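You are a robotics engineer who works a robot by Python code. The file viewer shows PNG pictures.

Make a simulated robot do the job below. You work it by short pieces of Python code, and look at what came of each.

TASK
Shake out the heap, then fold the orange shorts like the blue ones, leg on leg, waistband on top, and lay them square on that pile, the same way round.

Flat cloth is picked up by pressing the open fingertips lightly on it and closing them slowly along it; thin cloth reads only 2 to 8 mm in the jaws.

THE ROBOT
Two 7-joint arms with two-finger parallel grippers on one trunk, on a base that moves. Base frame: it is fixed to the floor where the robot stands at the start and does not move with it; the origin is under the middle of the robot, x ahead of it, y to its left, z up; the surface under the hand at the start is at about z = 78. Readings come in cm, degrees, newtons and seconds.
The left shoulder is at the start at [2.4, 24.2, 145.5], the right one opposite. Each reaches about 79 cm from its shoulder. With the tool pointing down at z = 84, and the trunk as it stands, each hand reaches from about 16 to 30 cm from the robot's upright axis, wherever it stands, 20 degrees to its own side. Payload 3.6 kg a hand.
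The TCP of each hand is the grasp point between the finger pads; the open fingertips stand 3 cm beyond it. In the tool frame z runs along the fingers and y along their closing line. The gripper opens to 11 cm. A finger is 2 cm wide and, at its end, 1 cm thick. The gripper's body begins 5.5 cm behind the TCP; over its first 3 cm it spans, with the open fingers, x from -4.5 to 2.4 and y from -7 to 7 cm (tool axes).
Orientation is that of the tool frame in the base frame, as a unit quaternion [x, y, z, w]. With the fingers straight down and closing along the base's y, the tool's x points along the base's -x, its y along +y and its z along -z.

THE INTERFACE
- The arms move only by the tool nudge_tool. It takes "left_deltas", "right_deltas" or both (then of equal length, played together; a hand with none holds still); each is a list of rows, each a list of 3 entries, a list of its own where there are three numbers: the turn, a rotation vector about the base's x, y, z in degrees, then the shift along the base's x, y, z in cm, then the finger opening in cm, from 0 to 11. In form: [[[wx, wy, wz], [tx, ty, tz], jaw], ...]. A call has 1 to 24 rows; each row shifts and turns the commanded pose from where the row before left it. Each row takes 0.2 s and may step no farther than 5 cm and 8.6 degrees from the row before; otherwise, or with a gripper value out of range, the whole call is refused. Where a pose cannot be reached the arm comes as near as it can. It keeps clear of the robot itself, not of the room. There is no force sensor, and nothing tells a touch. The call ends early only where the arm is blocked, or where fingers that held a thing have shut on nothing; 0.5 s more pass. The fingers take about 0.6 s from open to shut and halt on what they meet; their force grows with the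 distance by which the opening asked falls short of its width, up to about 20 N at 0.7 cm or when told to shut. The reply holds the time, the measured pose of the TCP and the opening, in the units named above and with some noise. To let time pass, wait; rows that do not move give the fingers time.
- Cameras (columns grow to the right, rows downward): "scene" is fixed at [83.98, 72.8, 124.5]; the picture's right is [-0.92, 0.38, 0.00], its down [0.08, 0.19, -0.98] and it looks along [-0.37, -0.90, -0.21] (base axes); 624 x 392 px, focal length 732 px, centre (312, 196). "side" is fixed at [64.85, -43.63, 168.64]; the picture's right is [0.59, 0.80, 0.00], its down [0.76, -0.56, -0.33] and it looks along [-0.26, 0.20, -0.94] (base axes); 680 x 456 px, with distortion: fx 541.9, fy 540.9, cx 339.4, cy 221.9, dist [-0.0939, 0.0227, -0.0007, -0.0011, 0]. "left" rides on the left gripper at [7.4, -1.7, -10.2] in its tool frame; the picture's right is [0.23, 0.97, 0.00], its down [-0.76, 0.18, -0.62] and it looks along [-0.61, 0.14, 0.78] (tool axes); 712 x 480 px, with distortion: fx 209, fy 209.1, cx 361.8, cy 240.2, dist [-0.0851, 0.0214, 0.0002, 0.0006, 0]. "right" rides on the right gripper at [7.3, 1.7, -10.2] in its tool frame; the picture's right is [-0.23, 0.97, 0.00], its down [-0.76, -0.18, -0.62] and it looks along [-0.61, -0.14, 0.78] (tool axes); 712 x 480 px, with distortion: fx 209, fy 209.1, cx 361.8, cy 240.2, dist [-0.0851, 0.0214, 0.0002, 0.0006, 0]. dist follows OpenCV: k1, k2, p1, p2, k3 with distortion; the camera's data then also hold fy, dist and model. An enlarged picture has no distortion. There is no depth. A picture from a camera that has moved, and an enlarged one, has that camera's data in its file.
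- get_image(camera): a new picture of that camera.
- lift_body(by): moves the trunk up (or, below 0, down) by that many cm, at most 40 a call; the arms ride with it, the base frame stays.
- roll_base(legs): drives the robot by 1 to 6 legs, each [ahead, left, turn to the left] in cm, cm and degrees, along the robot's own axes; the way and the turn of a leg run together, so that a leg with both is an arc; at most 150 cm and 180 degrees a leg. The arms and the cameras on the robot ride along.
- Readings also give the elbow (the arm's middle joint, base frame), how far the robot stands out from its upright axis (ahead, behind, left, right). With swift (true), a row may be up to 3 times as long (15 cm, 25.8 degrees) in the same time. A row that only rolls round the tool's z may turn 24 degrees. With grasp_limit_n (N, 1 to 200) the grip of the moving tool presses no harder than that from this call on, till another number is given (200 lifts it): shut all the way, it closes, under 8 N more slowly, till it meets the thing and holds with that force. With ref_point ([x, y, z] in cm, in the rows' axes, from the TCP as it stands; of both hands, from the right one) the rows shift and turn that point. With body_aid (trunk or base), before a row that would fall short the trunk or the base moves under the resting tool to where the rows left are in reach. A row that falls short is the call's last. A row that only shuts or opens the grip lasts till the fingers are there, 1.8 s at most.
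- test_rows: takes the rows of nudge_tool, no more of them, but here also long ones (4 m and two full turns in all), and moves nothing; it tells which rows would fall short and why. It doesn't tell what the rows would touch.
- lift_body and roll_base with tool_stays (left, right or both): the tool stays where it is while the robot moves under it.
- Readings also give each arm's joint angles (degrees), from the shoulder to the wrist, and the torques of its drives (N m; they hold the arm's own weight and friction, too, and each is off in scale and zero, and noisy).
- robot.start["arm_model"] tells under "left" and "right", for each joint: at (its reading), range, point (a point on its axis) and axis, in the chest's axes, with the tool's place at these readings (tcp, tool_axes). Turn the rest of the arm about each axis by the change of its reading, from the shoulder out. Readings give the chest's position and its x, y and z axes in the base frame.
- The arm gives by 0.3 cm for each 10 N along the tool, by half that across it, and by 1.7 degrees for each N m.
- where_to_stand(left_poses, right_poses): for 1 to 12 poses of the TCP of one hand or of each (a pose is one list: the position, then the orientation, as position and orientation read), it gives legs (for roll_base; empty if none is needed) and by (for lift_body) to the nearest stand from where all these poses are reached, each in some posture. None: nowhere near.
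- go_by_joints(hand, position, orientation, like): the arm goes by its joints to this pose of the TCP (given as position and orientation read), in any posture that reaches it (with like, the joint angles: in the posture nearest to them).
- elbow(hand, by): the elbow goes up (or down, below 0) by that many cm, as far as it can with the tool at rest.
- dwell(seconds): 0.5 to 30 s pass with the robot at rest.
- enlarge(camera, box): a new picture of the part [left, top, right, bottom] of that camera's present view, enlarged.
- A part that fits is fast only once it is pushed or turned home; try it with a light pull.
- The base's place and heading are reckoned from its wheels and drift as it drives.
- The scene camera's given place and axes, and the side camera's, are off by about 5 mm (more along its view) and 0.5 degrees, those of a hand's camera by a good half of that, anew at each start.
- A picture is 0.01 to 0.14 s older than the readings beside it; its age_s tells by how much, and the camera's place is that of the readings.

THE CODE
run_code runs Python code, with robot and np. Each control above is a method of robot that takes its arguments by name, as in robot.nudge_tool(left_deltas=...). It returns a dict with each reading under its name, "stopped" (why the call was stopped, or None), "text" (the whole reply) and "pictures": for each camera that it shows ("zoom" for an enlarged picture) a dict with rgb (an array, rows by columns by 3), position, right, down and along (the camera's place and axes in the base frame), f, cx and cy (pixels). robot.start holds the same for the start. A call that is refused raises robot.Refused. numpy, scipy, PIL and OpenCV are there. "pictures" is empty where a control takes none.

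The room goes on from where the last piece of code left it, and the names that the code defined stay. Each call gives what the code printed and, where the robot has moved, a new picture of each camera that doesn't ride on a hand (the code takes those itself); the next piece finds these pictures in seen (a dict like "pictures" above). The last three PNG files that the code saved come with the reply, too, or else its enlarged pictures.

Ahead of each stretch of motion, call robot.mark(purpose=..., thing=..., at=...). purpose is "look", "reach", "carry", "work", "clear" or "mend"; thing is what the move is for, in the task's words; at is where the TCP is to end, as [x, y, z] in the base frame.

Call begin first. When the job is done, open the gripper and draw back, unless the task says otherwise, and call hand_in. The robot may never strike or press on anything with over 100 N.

Request:
begin()

```text
The code runs in /workdir/runs/start0.
time_s: 0.0
left_position: [34.86, -3.83, 103.76]
left_orientation: [-0.002, 1.0, 0.0, -0.003]
left_width: 11.0
left_joint angles: [24.4, -7.3, -48.7, 83.9, 62.7, -132.8, 100.4]
left_joint torques: [10.52, -6.5, 1.47, 5.6, -0.03, 0.05, 0.06]
left_elbow: [16.5, 18.09, 118.19]
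right_position: [36.42, -43.4, 105.61]
right_orientation: [0.001, 1.0, 0.002, -0.004]
right_width: 11.0
right_joint angles: [25.6, 66.6, -45.9, 96.4, 92.8, -89.4, 49.9]
right_joint torques: [8.26, 9.08, 6.23, 2.32, 0.03, -0.07, -0.05]
right_elbow: [10.31, -52.01, 133.37]
trunk travel left (down, up): [-56.8, 19.5]
robot x, y, heading: [-0.04, 0.25, 0.1]
stands out: [43.0, 27.0, 30.0, 59.0]
chest position: [0.45, -0.04, 145.48]
chest axes: [[0.9999, 0.0, -0.0118], [0.0, 1.0, 0.0002], [0.0118, -0.0002, 0.9999]]
at 0 s; pictures: scene, side
```

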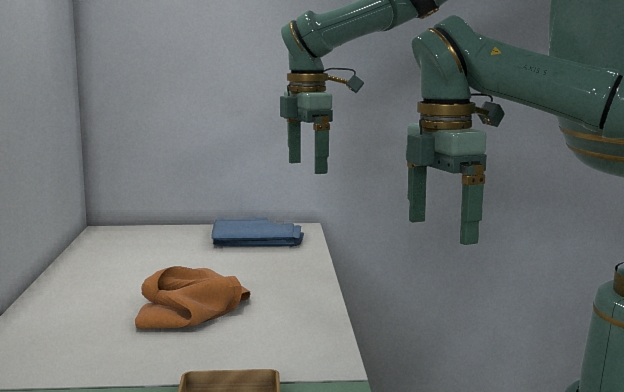

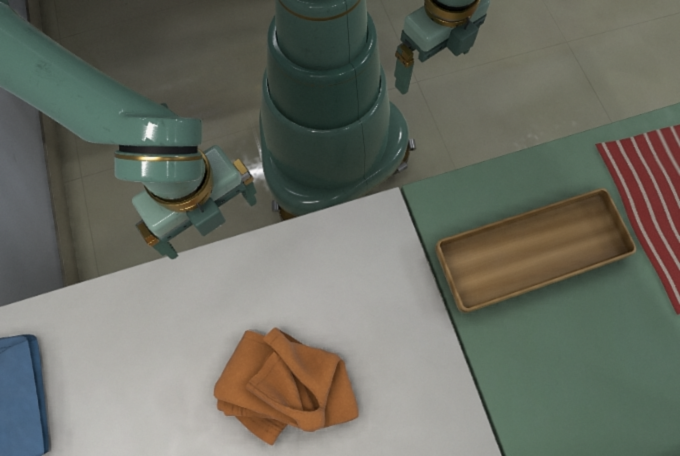

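```python
import numpy as np, cv2, json
from PIL import Image
s=robot.start
print(s.keys())
for k,p in s['pictures'].items():
    print(k,{a:(b if a!='rgb' else b.shape) for a,b in p.items()})
print(s['arm_model'])
def save(p,name,scale=1):
    im=Image.fromarray(p['rgb'] if isinstance(p,dict) else p)
    if scale!=1: im=im.resize((int(im.width*scale),int(im.height*scale)),Image.LANCZOS)
    im.save(name)
a=robot.enlarge(camera='scene',box=[190,195,330,275])
b=robot.enlarge(camera='side',box=[190,305,390,456])
c=robot.enlarge(camera='scene',box=[115,245,275,345])
for n,r in zip('abc',(a,b,c)):
    p=r['pictures']['zoom'];print({a:(b if a!='rgb' else b.shape) for a,b in p.items()})
    save(p,n+'.png')
```

```text
dict_keys(['stopped', 'text', 'time_s', 'left_position', 'left_orientation', 'left_width', 'left_joint angles', 'left_joint torques', 'left_elbow', 'right_position', 'right_orientation', 'right_width', 'right_joint angles', 'right_joint torques', 'right_elbow', 'trunk travel left (down, up)', 'robot x, y, heading', 'stands out', 'chest position', 'chest axes', 'pictures', 'arm_model'])
scene {'position': array([ 83.98,  72.8 , 124.5 ]), 'right': array([-0.9242,  0.3819,  0.    ]), 'down': array([ 0.0797,  0.1928, -0.978 ]), 'along': array([-0.3735, -0.9038, -0.2087]), 'f': 731.5, 'cx': 312.0, 'cy': 196.0, 'age_s': 0.023, 'rgb': (392, 624, 3)}
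right {'position': array([ 29.27, -41.7 , 115.83]), 'right': array([0.2302, 0.9732, 0.0024]), 'down': array([ 0.765 , -0.1825,  0.6177]), 'along': array([ 0.6016, -0.1404, -0.7864]), 'f': 209.0, 'cx': 361.8, 'cy': 240.2, 'fy': 209.1, 'dist': array([-0.0851,  0.0214,  0.0002,  0.0006,  0.    ]), 'model': 'radial', 'age_s': 0.027, 'rgb': (480, 712, 3)}
left {'position': array([ 27.53,  -5.57, 114.11]), 'right': array([-0.2305,  0.973 ,  0.0021]), 'down': array([0.7642, 0.1797, 0.6194]), 'along': array([ 0.6024,  0.1444, -0.7851]), 'f': 209.0, 'cx': 361.8, 'cy': 240.2, 'fy': 209.1, 'dist': array([-0.0851,  0.0214,  0.0002,  0.0006,  0.    ]), 'model': 'radial', 'age_s': 0.023, 'rgb': (480, 712, 3)}
side {'position': array([ 64.85, -43.63, 168.64]), 'right': array([0.595 , 0.8037, 0.    ]), 'down': array([ 0.7591, -0.5619, -0.3287]), 'along': array([-0.2642,  0.1956, -0.9444]), 'f': 541.9, 'cx': 339.4, 'cy': 221.9, 'fy': 540.9, 'dist': array([-0.0939,  0.0227, -0.0007, -0.0011,  0.    ]), 'model': 'radial', 'age_s': 0.042, 'rgb': (456, 680, 3)}
{'left': {'at': [24.42, -7.27, -48.68, 83.94, 62.65, -132.8, 100.43], 'range': [[-66.0, 170.0], [-23.0, 147.0], [-147.0, 147.0], [2.0, 144.0], [-164.0, 164.0], [-164.0, 164.0], [-172.0, 172.0]], 'point': [[1.96, 17.4, 0.02], [1.96, 24.21, 0.02], [5.8, 23.02, -8.43], [16.4, 18.08, -27.11], [22.96, 10.99, -27.42], [34.75, -3.78, -22.27], [34.78, -3.78, -27.77]], 'axis': [[0.0, -1.0, 0.0002], [0.9104, 0.0001, 0.4137], [-0.4104, 0.1268, 0.9031], [-0.7183, -0.655, -0.2345], [-0.6019, 0.7541, -0.2626], [-0.8551, 0.1532, 0.4953], [-0.0057, -0.0002, 1.0]], 'slides': [False, False, False, False, False, False, False], 'tcp': [34.86, -3.78, -41.27], 'tool_axes': [[-1.0, -0.004, -0.0057], [-0.004, 1.0, 0.0002], [0.0057, 0.0002, -1.0]]}, 'right':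 {'at': [25.59, 66.63, -45.94, 96.37, 92.76, -89.37, 49.89], 'range': [[-66.0, 170.0], [-23.0, 147.0], [-147.0, 147.0], [2.0, 144.0], [-164.0, 164.0], [-164.0, 164.0], [-172.0, 172.0]], 'point': [[1.96, -17.33, 0.03], [1.96, -24.14, 0.03], [3.56, -32.73, -3.31], [9.96, -51.95, -11.98], [18.94, -50.97, -15.44], [36.32, -43.43, -20.39], [36.35, -43.41, -25.89]], 'axis': [[0.0, -1.0, 0.0002], [-0.9017, -0.0001, -0.4323], [0.1714, -0.9181, -0.3574], [0.372, -0.2756, 0.8864], [0.8876, 0.385, -0.2528], [0.6634, -0.5578, -0.4988], [0.0048, 0.0033, -1.0]], 'slides': [False, False, False, False, False, False, False], 'tcp': [36.41, -43.37, -39.39], 'tool_axes': [[-1.0, 0.0025, -0.0048], [0.0025, 1.0, 0.0034], [0.0048, 0.0033, -1.0]]}}
{'position': array([ 83.98,  72.8 , 124.5 ]), 'right': array([-0.9242,  0.3819,  0.    ]), 'down': array([ 0.0797,  0.1928, -0.978 ]), 'along': array([-0.3735, -0.9038, -0.2087]), 'f': 3260.3, 'cx': 543.8, 'cy': 22.2, 'age_s': 0.023, 'rgb': (392, 624, 3)}
{'position': array([ 64.85, -43.63, 168.64]), 'right': array([0.595 , 0.8037, 0.    ]), 'down': array([ 0.7591, -0.5619, -0.3287]), 'along': array([-0.2642,  0.1956, -0.9444]), 'f': 1573.2, 'cx': 486.8, 'cy': -242.6, 'age_s': 0.042, 'rgb': (455, 680, 3)}
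{'position': array([ 83.98,  72.8 , 124.5 ]), 'right': array([-0.9242,  0.3819,  0.    ]), 'down': array([ 0.0797,  0.1928, -0.978 ]), 'along': array([-0.3735, -0.9038, -0.2087]), 'f': 2852.8, 'cx': 768.3, 'cy': -190.1, 'age_s': 0.023, 'rgb': (392, 624, 3)}
at 0 s; pictures: a.png, b.png, c.png
```

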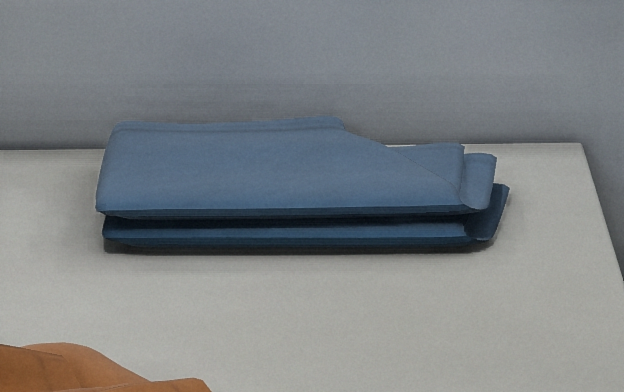

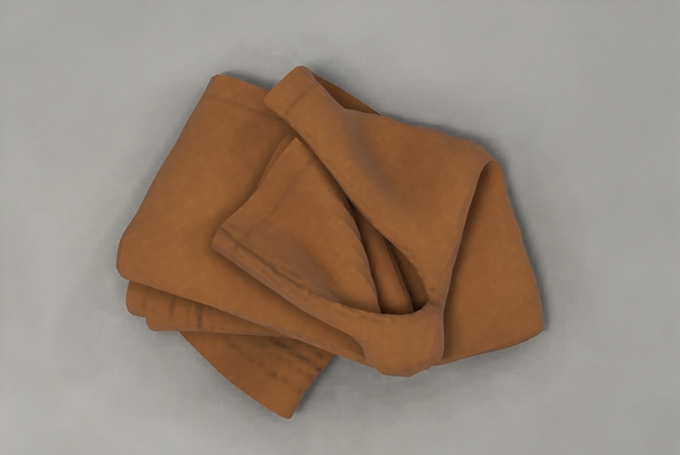

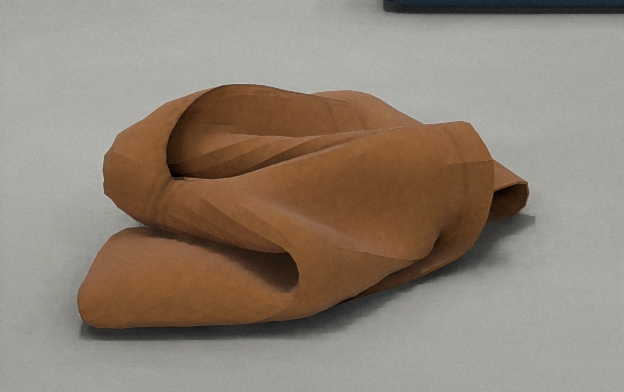

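```python
def ray(p,u,v):
    fx=p['f'];fy=p.get('fy',fx)
    if 'dist' in p:
        K=np.array([[fx,0,p['cx']],[0,fy,p['cy']],[0,0,1.]])
        xy=cv2.undistortPointsIter(np.array([[[u,v]]],float),K,np.array(p['dist'],float),None,None,(3,100,1e-9))[0,0]
    else: xy=((u-p['cx'])/fx,(v-p['cy'])/fy)
    d=np.array(p['right'])*xy[0]+np.array(p['down'])*xy[1]+np.array(p['along'])
    return np.array(p['position'],float),d/np.linalg.norm(d)
def onz(p,u,v,z=78):
    o,d=ray(p,u,v);return o+d*(z-o[2])/d[2]
def proj(p,P):
    P=np.atleast_2d(np.array(P,float))-p['position']
    x=P@p['right'];y=P@p['down'];z=P@p['along']
    x=x/z;y=y/z
    if 'dist' in p:
        k1,k2,p1,p2,k3=p['dist'];r=x*x+y*y;f=1+k1*r+k2*r*r+k3*r**3
        x,y=x*f+2*p1*x*y+p2*(r+2*x*x),y*f+p1*(r+2*y*y)+2*p2*x*y
    o=np.stack([x*p['f']+p['cx'],y*p.get('fy',p['f'])+p['cy']],-1)
    o[z<=0]=-1e4
    return o
def tri(*obs):
    A=np.zeros((3,3));b=np.zeros(3);R=[]
    for p,u,v in obs:
        o,d=ray(p,u,v);M=np.eye(3)-np.outer(d,d);A+=M;b+=M@o;R.append((o,M))
    X=np.linalg.solve(A,b);return X,[round(float(np.linalg.norm(M@(X-o))),2) for o,M in R]
def ortho(p,x0,x1,y0,y1,z=78,s=10,grid=5,name=None):
    # picture: up=+x, left=+y
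    ys=y1-np.arange(int((y1-y0)*s))/s; xs=x1-np.arange(int((x1-x0)*s))/s
    Y,X=np.meshgrid(ys,xs)
    uv=proj(p,np.stack([X.ravel(),Y.ravel(),np.full(X.size,z)],-1)).reshape(*X.shape,2).astype(np.float32)
    im=cv2.remap(p['rgb'],uv[...,0],uv[...,1],cv2.INTER_CUBIC)
    im=np.ascontiguousarray(im)
    if grid:
        ov=im.copy()
        for x in np.arange(np.ceil(x0/grid)*grid,x1,grid):
            r=int(round((x1-x)*s));cv2.line(ov,(0,r),(im.shape[1],r),(255,255,0),1);cv2.putText(im,'%d'%x,(2,r-2),0,0.4,(255,0,0),1)
        for y in np.arange(np.ceil(y0/grid)*grid,y1,grid):
            c=int(round((y1-y)*s));cv2.line(ov,(c,0),(c,im.shape[0]),(255,255,0),1);cv2.putText(im,'%d'%y,(c+2,12),0,0.4,(255,0,0),1)
        m=(ov[...,0]==255)&(ov[...,1]==255)&(ov[...,2]==0)
        im[m]=(0.75*im[m]+0.25*np.array([255,255,0])).astype(np.uint8)
    if name: Image.fromarray(im).save(name)
    return im
np.set_printoptions(precision=2,suppress=True)
S0=s['pictures']
save(S0['left'],'l.png',1.5);save(S0['right'],'r.png',1.5)
ortho(S0['side'],20,100,-90,50,s=7,grid=10,name='o.png')
for uv in [(88,226),(321,223),(369,381),(0,318),(213,245),(301,245)]: print(uv,onz(S0['scene'],*uv))
for uv in [(400,188),(0,307),(503,455),(49,450),(36,336)]: print(uv,onz(S0['side'],*uv))
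```

```text
(88, 226) [  67.68 -116.49   78.  ]
(321, 223) [ 11.43 -96.63  78.  ]
(369, 381) [ 40.61 -11.35  78.  ]
(0, 318) [ 88.23 -56.58  78.  ]
(213, 245) [ 42.76 -87.04  78.  ]
(301, 245) [ 23.91 -79.25  78.  ]
(400, 188) [ 40.79 -12.14  78.  ]
(0, 307) [ 17.05 -81.61  78.  ]
(503, 455) [ 86.21 -27.31  78.  ]
(49, 450) [ 43.02 -85.27  78.  ]
(36, 336) [ 25.39 -78.53  78.  ]
at 0 s; pictures: l.png, r.png, o.png
```

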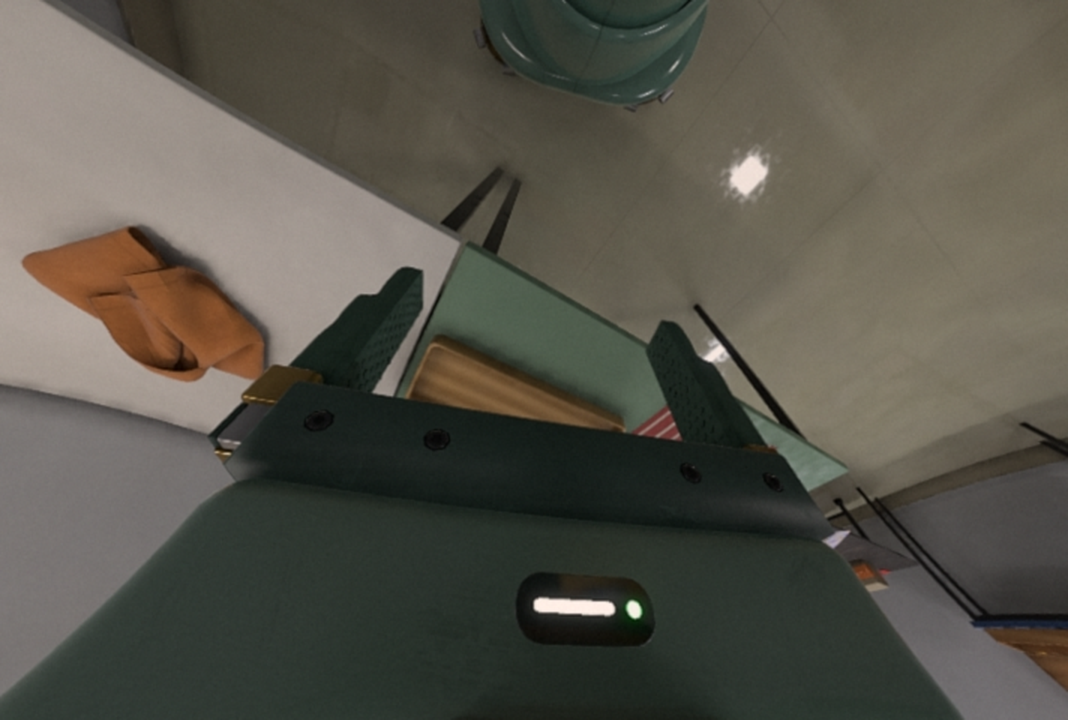

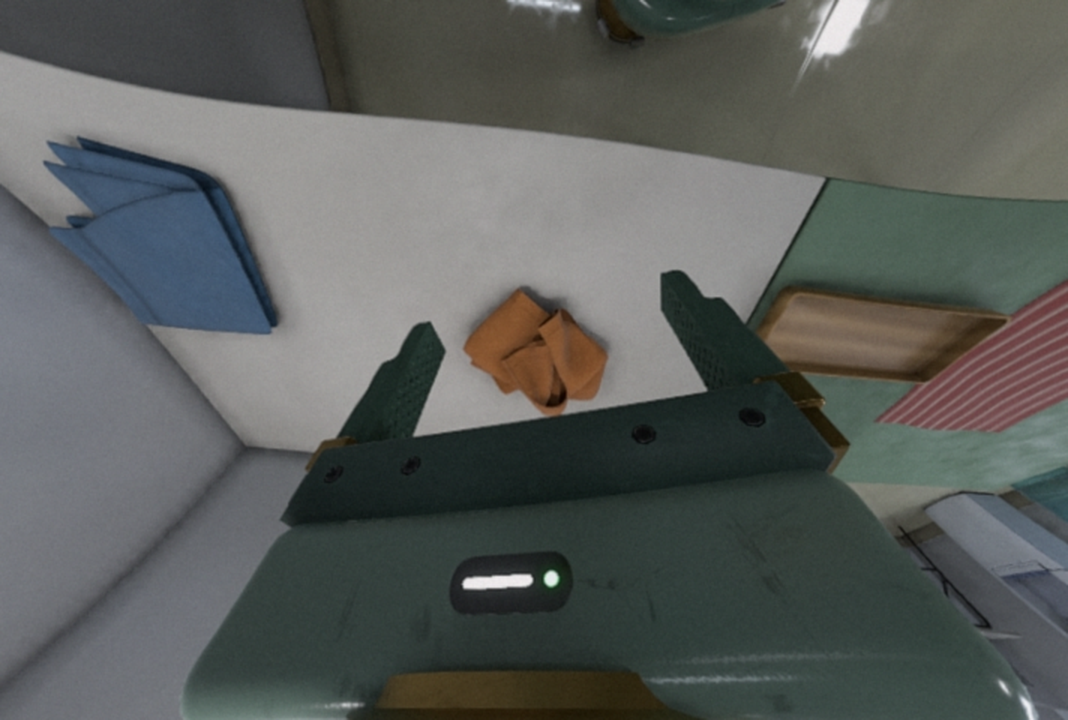

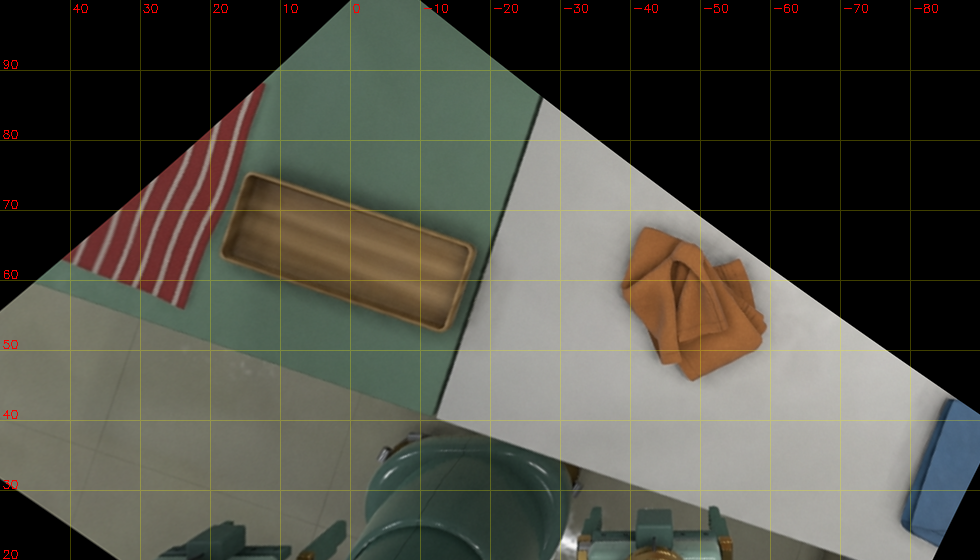

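```python
a=robot.enlarge(camera='right',box=[15,75,205,235]);pa=a['pictures']['zoom'];save(pa,'a.png',1.5)
b=robot.enlarge(camera='side',box=[0,320,120,456]);pb=b['pictures']['zoom'];save(pb,'b.png')
ortho(pa,10,60,-115,-70,z=81,s=20,grid=5,name='o.png')
```

```text
at 0 s; pictures: a.png, b.png, o.png
```

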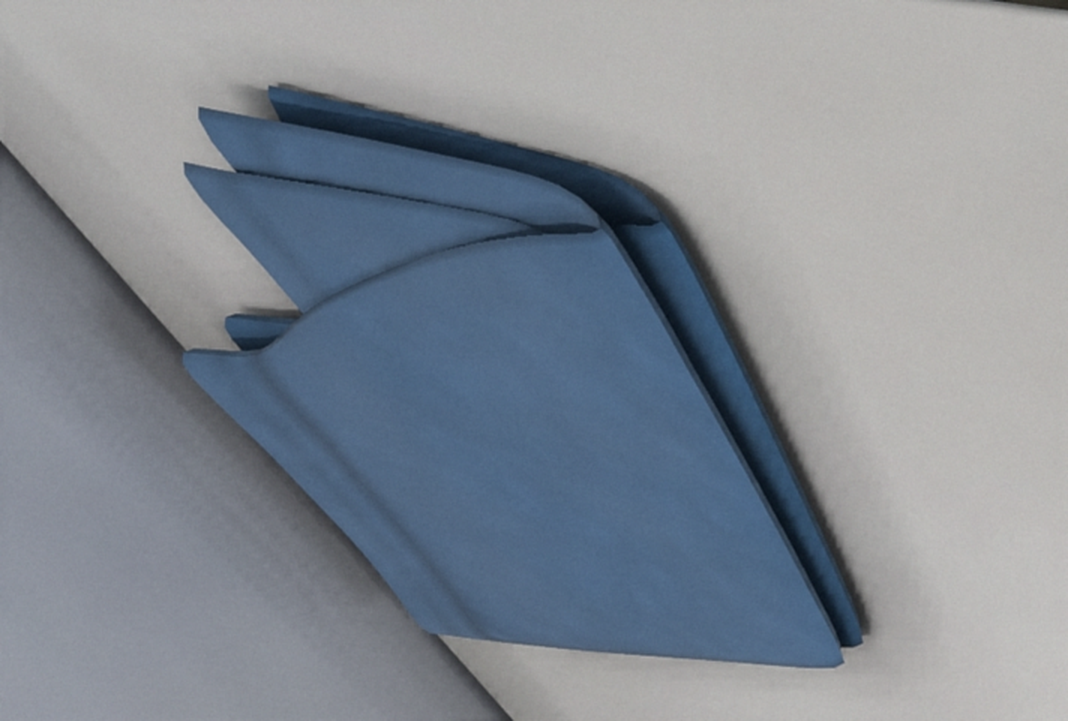

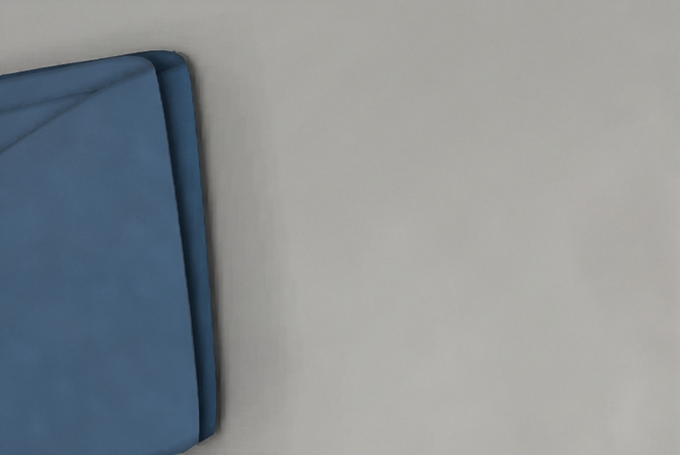

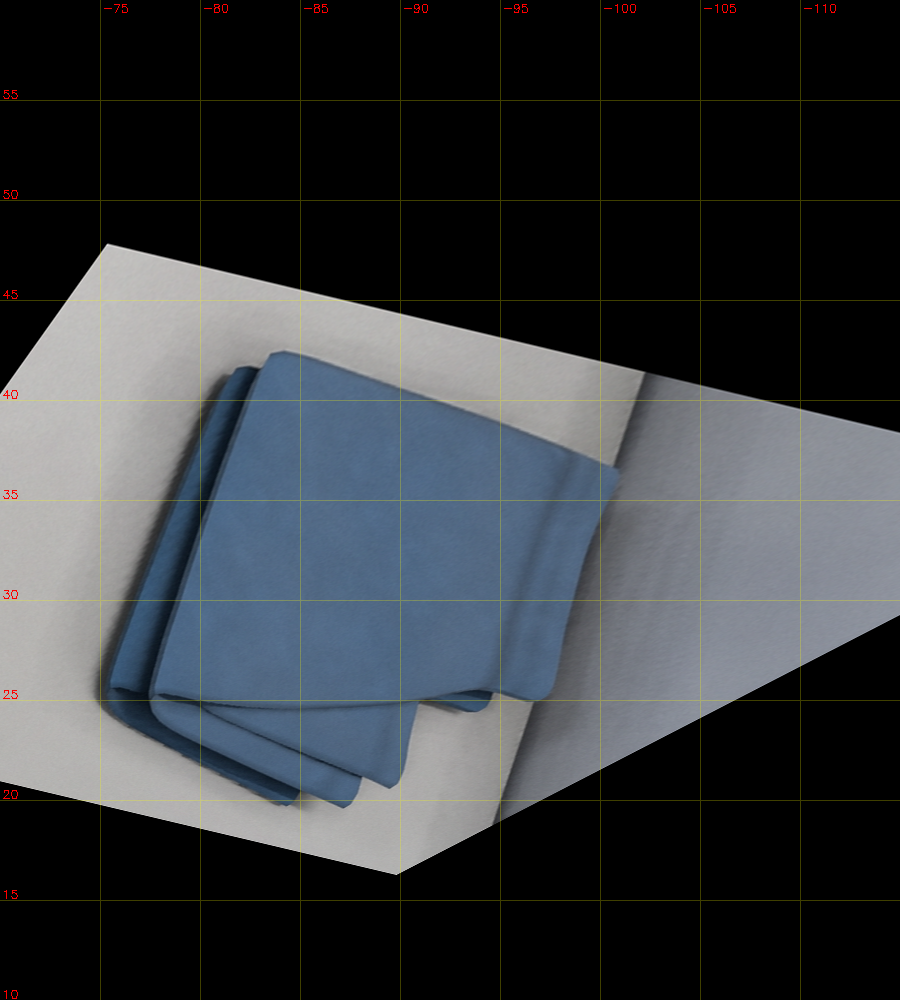

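```python
a=robot.enlarge(camera='side',box=[205,320,365,450]);ph1=a['pictures']['zoom']
b=robot.enlarge(camera='right',box=[300,185,415,280]);ph2=b['pictures']['zoom']
c=robot.enlarge(camera='left',box=[10,140,185,262]);ph3=c['pictures']['zoom']
def enh(p,name,scale=1.6,lo=2,hi=99.5):
    im=p['rgb'] if isinstance(p,dict) else p
    im=cv2.resize(im,None,fx=scale,fy=scale,interpolation=cv2.INTER_CUBIC)
    lab=cv2.cvtColor(im,cv2.COLOR_RGB2LAB)
    lab[...,0]=cv2.createCLAHE(3.0,(4,4)).apply(lab[...,0])
    Image.fromarray(cv2.cvtColor(lab,cv2.COLOR_LAB2RGB)).save(name)
enh(ph1,'a.png',2);enh(ph2,'b.png',2);enh(ph3,'c.png',2)
```

```text
at 0 s; pictures: a.png, b.png, c.png
```

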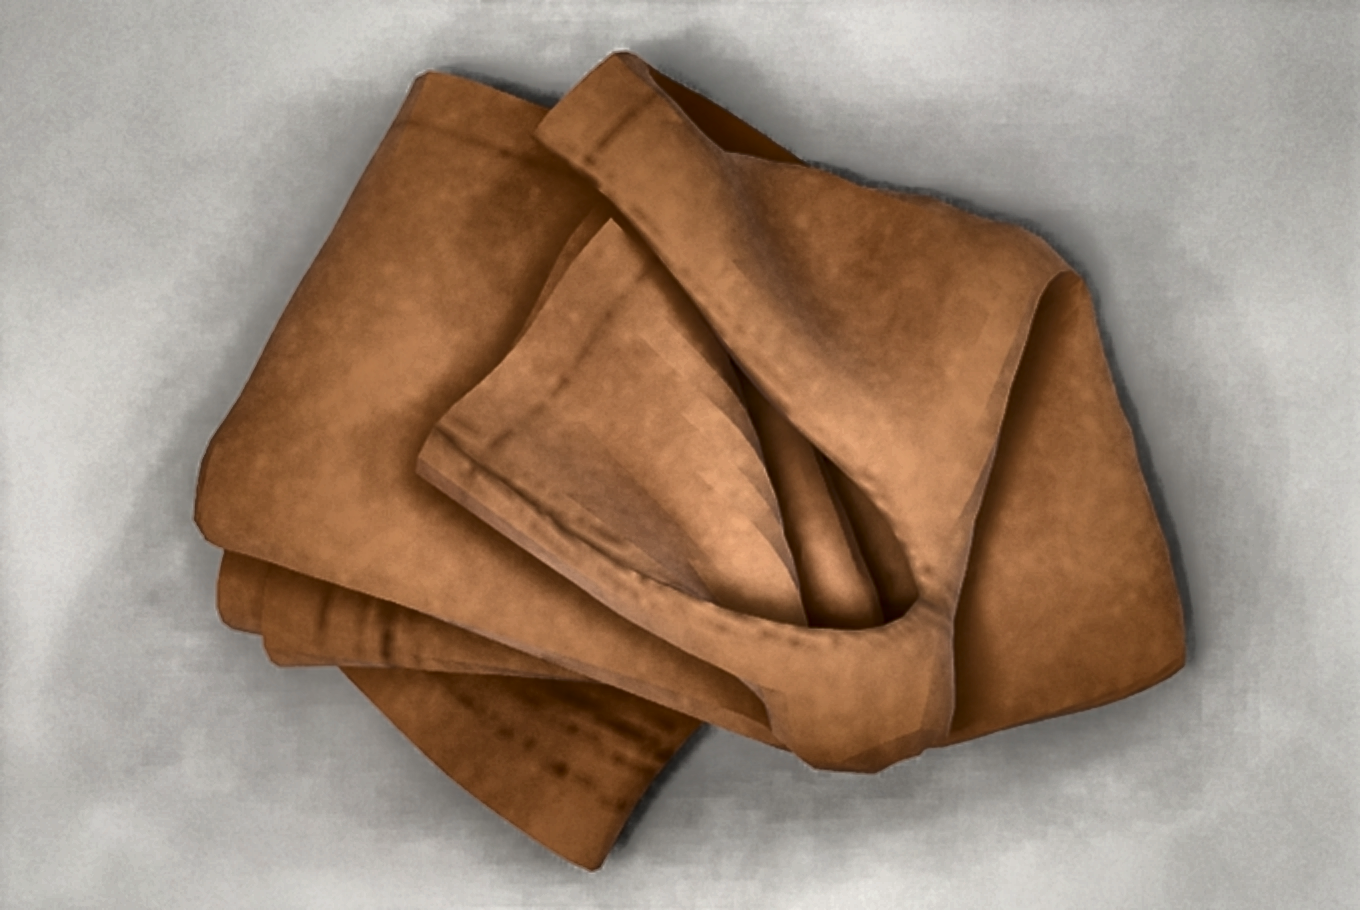

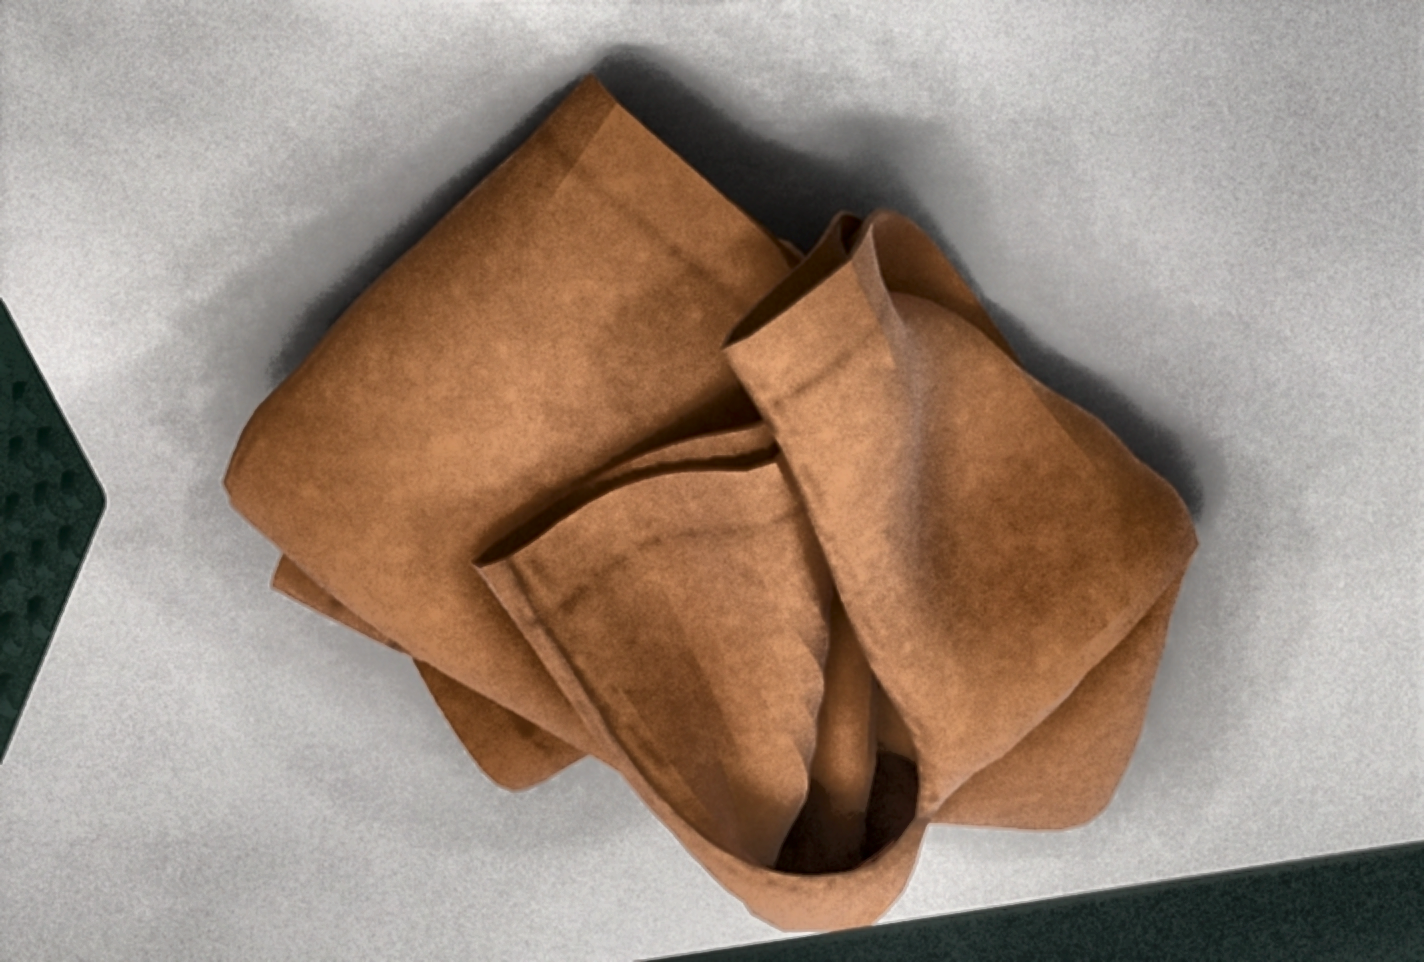

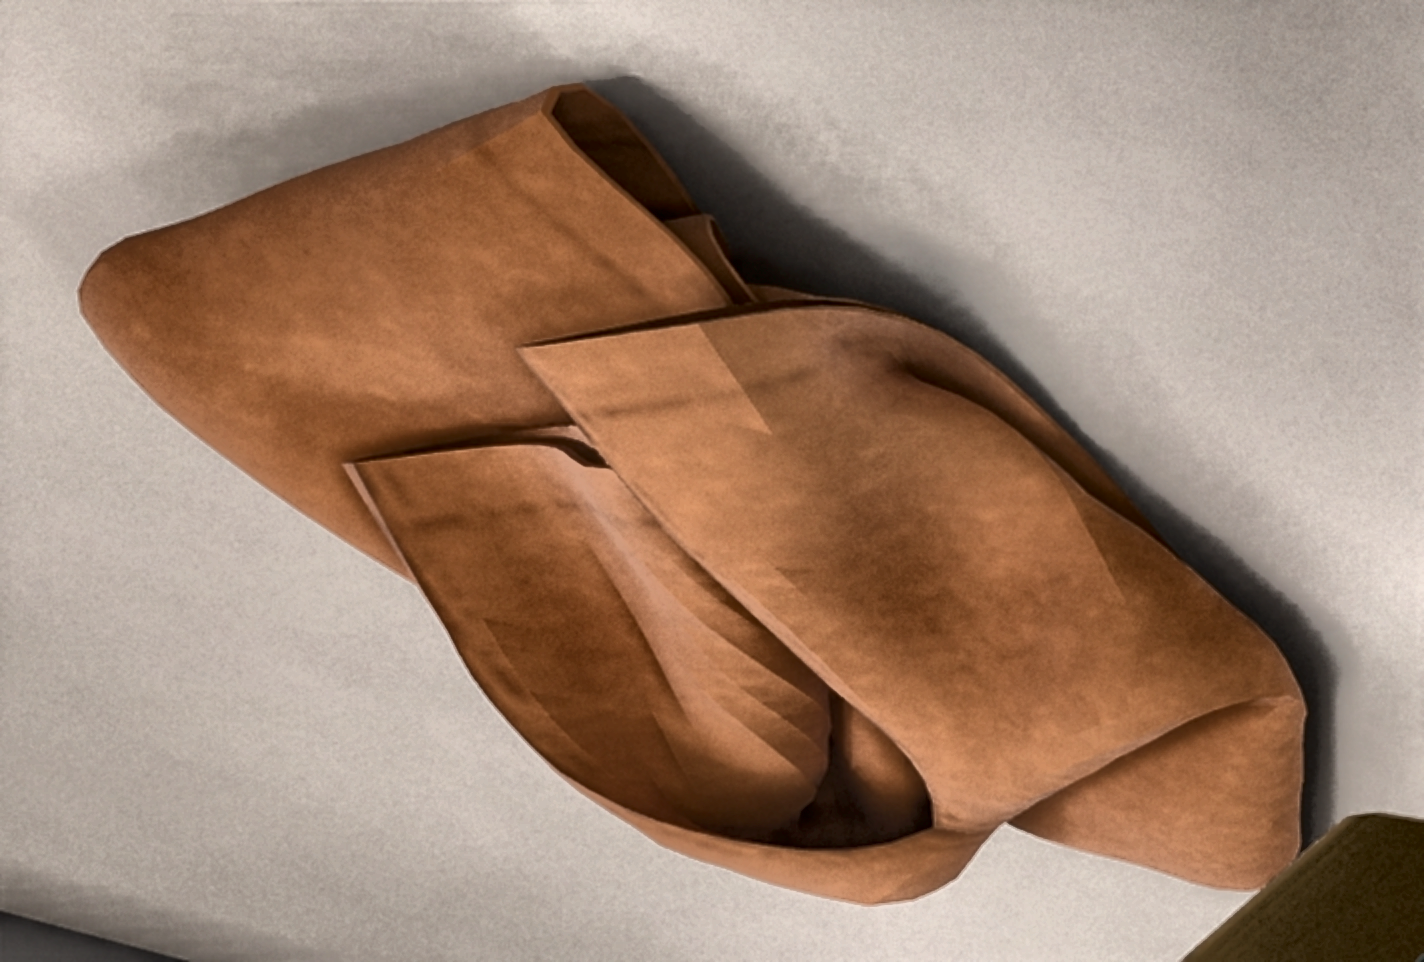

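```python
from scipy.spatial.transform import Rotation as Rot
TH=np.radians(-18.9)
RT=Rot.from_euler('z',TH); MT=RT.as_matrix()
toT=lambda P:np.asarray(P,float)@MT
toB=lambda P:np.asarray(P,float)@MT.T
for uv in [(88,226),(321,223),(369,381),(0,318)]: print('table',toT(onz(S0['scene'],*uv)))
for uv in [(305,0),(330,110),(325,0),(347,110)]: print('wall base',toT(onz(S0['right'],uv[0]/1.5,uv[1]/1.5,0)))
for uv in [(400,188),(0,307)]: print('edge',toT(onz(S0['side'],*uv)))
X,e=tri((S0['side'],400,188),(S0['right'],826/1.5,178/1.5),(S0['left'],463/1.5,242/1.5),(S0['scene'],369,381));print('tablecorner',X,e)
# heap points
pts={'waistcorner':[(ph1,598/2,868/2),(ph2,514/2,790/2)],
'hemA':[(ph1,420/2,465/2),(ph2,474/2,565/2),(ph3,345/2,465/2)],
'hemB':[(ph1,536/2,132/2),(ph2,724/2,348/2),(ph3,518/2,348/2)],
'w2':[(ph1,220/2,620/2),(ph2,272/2,587/2)],
'hemout':[(ph1,425/2,72/2),(ph2,597/2,75/2),(ph3,565/2,88/2)]}
for k,o in pts.items():
    X,e=tri(*o);print(k,X,toT(X),e)
pp=robot.enlarge(camera='scene',box=[190,195,330,275])['pictures']['zoom']
for k,o in {'pile top fold far':[(pp,98,208),(pa,838/1.5,660/1.5)],'pile top fold near':[(pp,463,205),(pa,598/1.5,230/1.5),(pb,156,70)],'waist far':[(pp,115,123),(pa,425/1.5,630/1.5)],'waist near':[(pp,342,118),(pa,185/1.5,352/1.5)],'hem1':[(pp,463,145),(pa,185/1.5,163/1.5)],'hem2':[(pp,496,155),(pa,200/1.5,108/1.5)],'low fold far':[(pp,104,236),(pa,861/1.5,640/1.5)]}.items():
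    X,e=tri(*o);print(k,X,toT(X),e)
qd=(RT*Rot.from_quat([0,1,0,0])).as_quat()
for v in (55,65,75,85):
    r=robot.where_to_stand(left_poses=[list(toB([v,-22,81]))+list(qd)],right_poses=[list(toB([v,-50,81]))+list(qd)])
    print(v,r['text'])
```

```text
table [101.76 -88.29  78.  ]
table [ 42.12 -87.72  78.  ]
table [42.1   2.42 78.  ]
table [101.8  -24.95  78.  ]
wall base [ 19.93 -93.53   0.  ]
wall base [ 42.11 -94.3    0.  ]
wall base [ 19.36 -88.43   0.  ]
wall base [ 41.79 -89.06   0.  ]
edge [42.53  1.73 78.  ]
edge [ 42.56 -71.69  78.  ]
tablecorner [ 40.54 -11.84  77.75] [0.26, 0.14, 0.08, 0.17]
waistcorner [ 63.14 -55.5   78.94] [ 77.71 -32.05  78.94] [0.22, 0.22]
hemA [ 53.87 -53.25  83.07] [ 68.21 -32.92  83.07] [0.12, 0.59, 0.5]
hemB [ 49.46 -47.    83.77] [ 62.02 -28.45  83.77] [0.11, 0.46, 0.39]
w2 [ 54.03 -58.52  81.18] [ 70.07 -37.86  81.18] [0.44, 0.44]
hemout [ 45.82 -48.59  79.22] [ 59.09 -31.13  79.22] [0.14, 0.49, 0.39]
pile top fold far [ 43.   -85.57  79.85] [ 68.4  -67.02  79.85] [0.44, 0.44]
pile top fold near [ 25.59 -79.31  79.84] [ 49.9  -66.75  79.84] [0.23, 0.4, 0.38]
waist far [  37.06 -104.2    79.51] [ 68.81 -86.58  79.51] [0.49, 0.49]
waist near [ 25.15 -98.83  80.02] [ 55.8  -85.36  80.02] [0.42, 0.42]
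hem1 [ 20.61 -91.42  79.82] [ 49.11 -79.81  79.82] [0.37, 0.37]
hem2 [ 19.56 -89.12  79.71] [ 47.37 -77.98  79.71] [0.35, 0.35]
low fold far [ 42.8  -85.22  78.43] [ 68.1  -66.76  78.43] [0.45, 0.45]
55 legs: [[15.0, -22.5, 0.0]]
by: -30.0
65 legs: [[15.0, -37.5, 0.0]]
by: -30.0
75 legs: [[22.5, -37.5, 0.0]]
by: -30.0
85 legs: [[22.5, -37.5, 0.0], [0.0, 0.0, -15.0]]
by: -30.0
at 0 s; pictures: scene, side, 010_zoom.png
```

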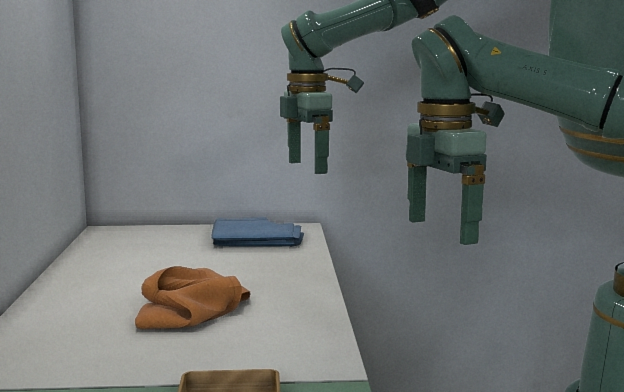

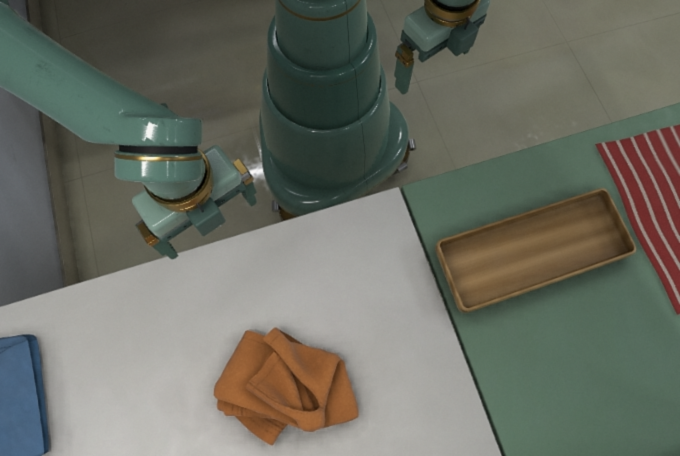

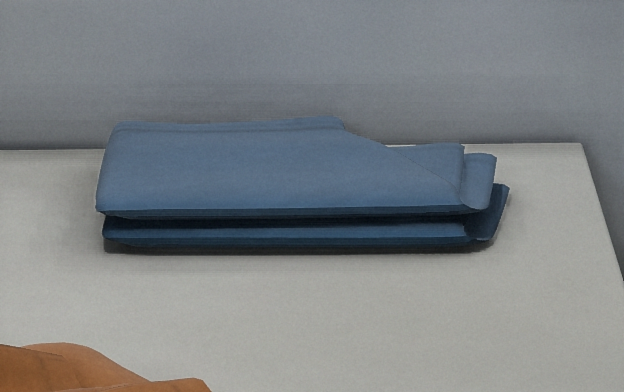

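```python
def camT(p):
    q=dict(p)
    for k in ('position','right','down','along'): q[k]=toT(p[k])
    return q
ortho(camT(ph1),55,88,-44,-12,z=79,s=30,grid=2,name='o.png')
AM=s['arm_model']
def fk(h,q,full=False):
    m=AM[h];R=np.eye(3);t=np.zeros(3);pts=[];axs=[]
    for i in range(7):
        a=np.array(m['axis'][i]);a=a/np.linalg.norm(a);p=np.array(m['point'][i])
        pts.append(R@p+t);axs.append(R@a)
        Ri=Rot.from_rotvec(a*np.radians(q[i]-m['at'][i])).as_matrix()
        t=R@(p-Ri@p)+t;R=R@Ri
    P=R@np.array(m['tcp'])+t;O=R@np.array(m['tool_axes']).T
    return (P,O,np.array(pts),np.array(axs)) if full else (P,O)
for h in ('left','right'):
    P,O,pts_,ax=fk(h,[0,0,0,2,0,0,0],True);print(h,P,O,pts_,ax)
# wall corner line
for uv in [(76,0),(82,120),(87,220)]:
    o,d=ray(camT(S0['scene']),*uv);print(o,d, [ (o+d*(u-o[1])/d[1]) for u in (-88,-90,-92)])
for uv in [(245,447),(120,570),(10,680)]:
    o,d=ray(camT(S0['right']),uv[0]/1.5,uv[1]/1.5);print(o,d, [ (o+d*(u-o[1])/d[1]) for u in (-88,-90,-92)])
p=robot.enlarge(camera='right',box=[150,0,480,110])['pictures']['zoom'];enh(p,'b.png',1.5)
p=robot.enlarge(camera='side',box=[200,0,460,240])['pictures']['zoom'];enh(p,'c.png',1.5)
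```

```text
left [  3.67  24.17 -79.06] [[-1.   -0.    0.04]
 [-0.    1.   -0.  ]
 [-0.04 -0.   -1.  ]] [[  1.96  17.4    0.02]
 [  1.96  24.21   0.02]
 [  1.96  24.2   -9.34]
 [  4.88  24.2  -31.18]
 [  2.29  24.19 -40.49]
 [  2.99  24.18 -60.07]
 [  3.19  24.18 -65.57]] [[ 0.   -1.    0.  ]
 [ 1.    0.    0.  ]
 [-0.    0.    1.  ]
 [ 0.   -1.    0.  ]
 [-0.04  0.    1.  ]
 [-0.02 -0.87  0.5 ]
 [-0.04  0.    1.  ]]
right [  3.65 -24.17 -79.04] [[-1.    0.    0.04]
 [ 0.    1.   -0.  ]
 [-0.04 -0.   -1.  ]] [[  1.96 -17.33   0.03]
 [  1.96 -24.14   0.03]
 [  1.96 -24.15  -9.32]
 [  4.88 -24.15 -31.16]
 [  2.29 -24.16 -40.48]
 [  2.99 -24.16 -60.05]
 [  3.18 -24.16 -65.55]] [[ 0.   -1.    0.  ]
 [-1.   -0.   -0.  ]
 [ 0.   -0.   -1.  ]
 [-0.   -1.    0.  ]
 [ 0.04 -0.   -1.  ]
 [ 0.02 -0.87 -0.5 ]
 [ 0.04 -0.   -1.  ]]
[ 55.87  96.08 124.5 ] [ 0.24 -0.97  0.05] [array([101.01, -88.  , 133.84]), array([101.5 , -90.  , 133.94]), array([101.99, -92.  , 134.04])]
[ 55.87  96.08 124.5 ] [ 0.24 -0.97 -0.1 ] [array([101.45, -88.  , 105.12]), array([101.95, -90.  , 104.91]), array([102.44, -92.  , 104.7 ])]
[ 55.87  96.08 124.5 ] [ 0.24 -0.94 -0.23] [array([101.84, -88.  ,  79.65]), array([102.34, -90.  ,  79.16]), array([102.84, -92.  ,  78.68])]
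[ 41.2  -29.97 115.83] [ 0.65 -0.64 -0.41] [array([100.1 , -88.  ,  78.16]), array([102.13, -90.  ,  76.87]), array([104.16, -92.  ,  75.57])]
[ 41.2  -29.97 115.83] [ 0.69 -0.7  -0.18] [array([ 98.58, -88.  , 100.95]), array([100.56, -90.  , 100.44]), array([102.53, -92.  ,  99.93])]
[ 41.2  -29.97 115.83] [ 0.71 -0.7  -0.07] [array([100. , -88. , 109.9]), array([102.02, -90.  , 109.7 ]), array([104.05, -92.  , 109.49])]
at 0 s; pictures: o.png, b.png, c.png
```

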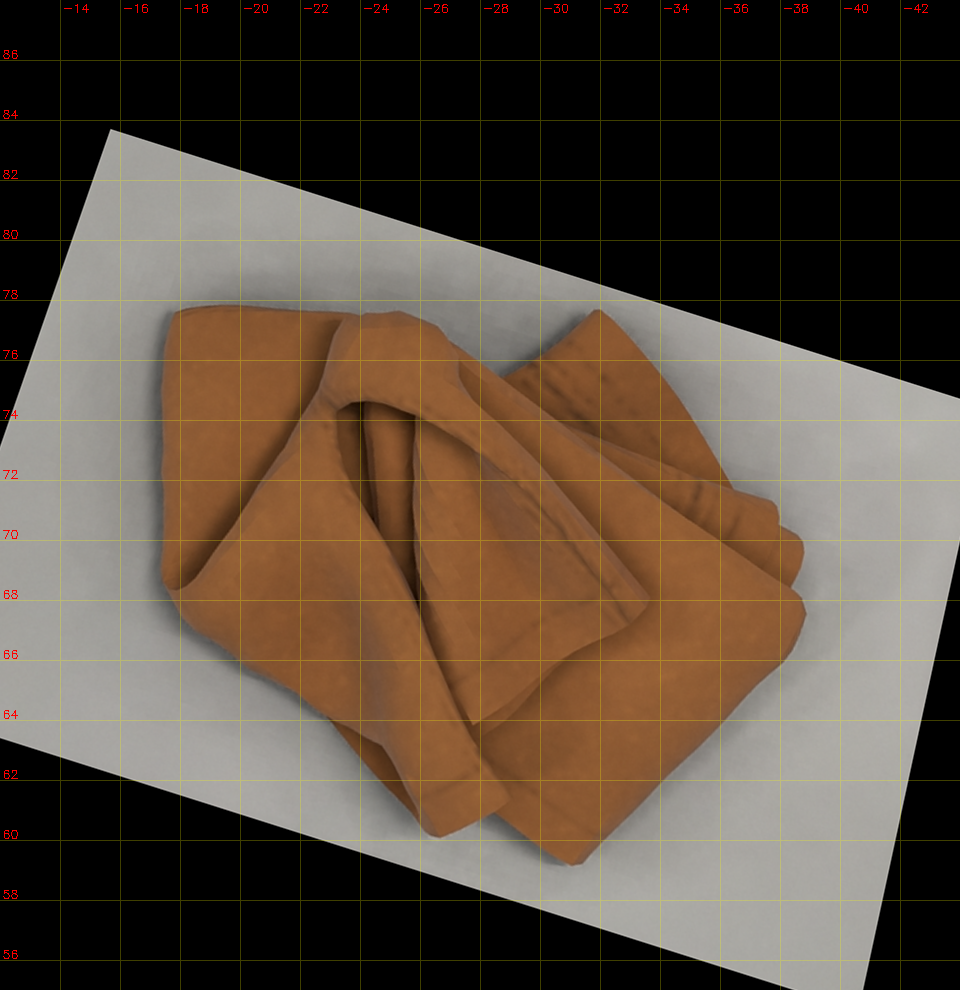

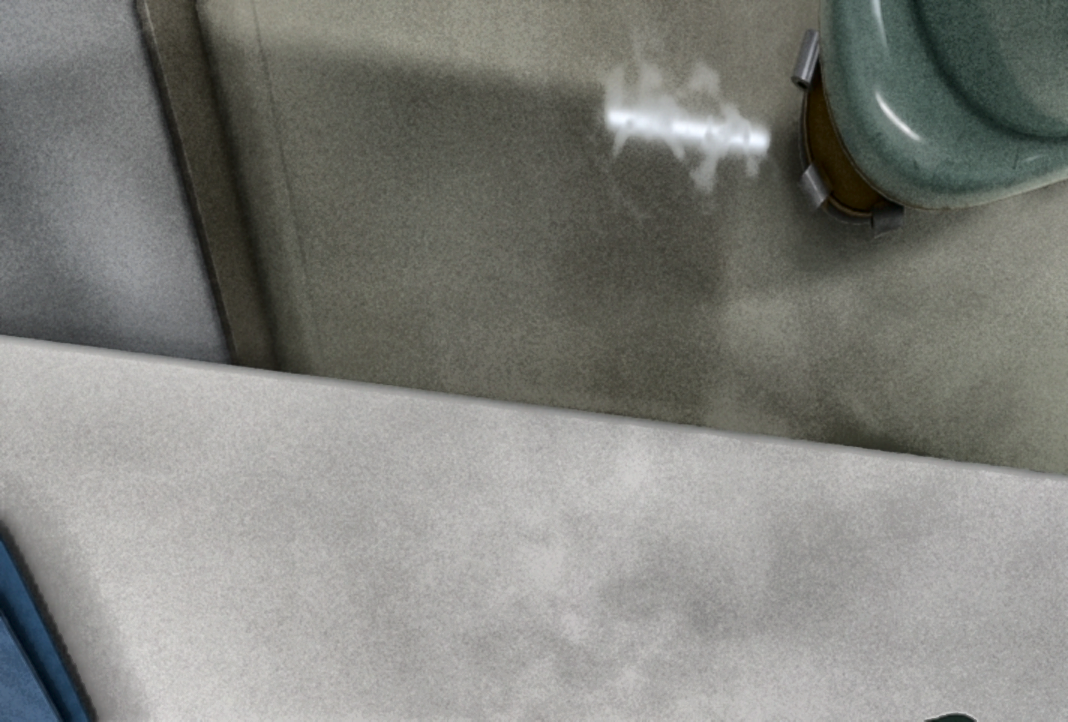

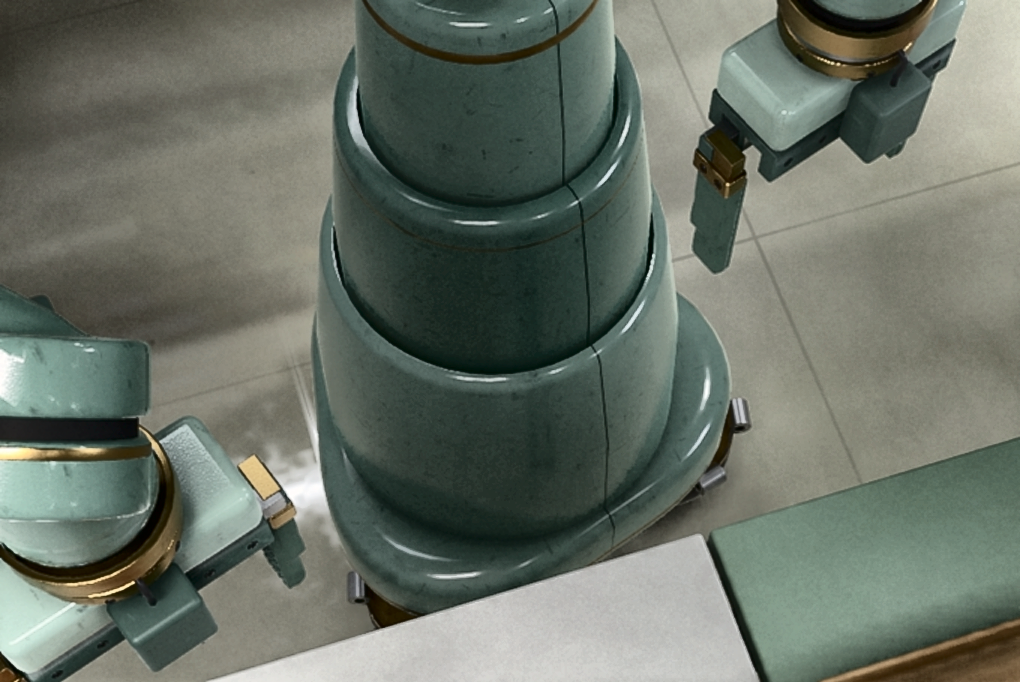

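```python
im1=ortho(camT(pa),44,72,-92,-62,z=79.9,s=25,grid=2)
im2=ortho(camT(pb),44,72,-92,-62,z=79.9,s=25,grid=2)
enh(np.hstack([im1,im2]),'o.png',1)
p=robot.enlarge(camera='scene',box=[205,205,310,262])['pictures']['zoom'];enh(p,'b.png',2)
```

```text
at 0 s; pictures: o.png, b.png
```

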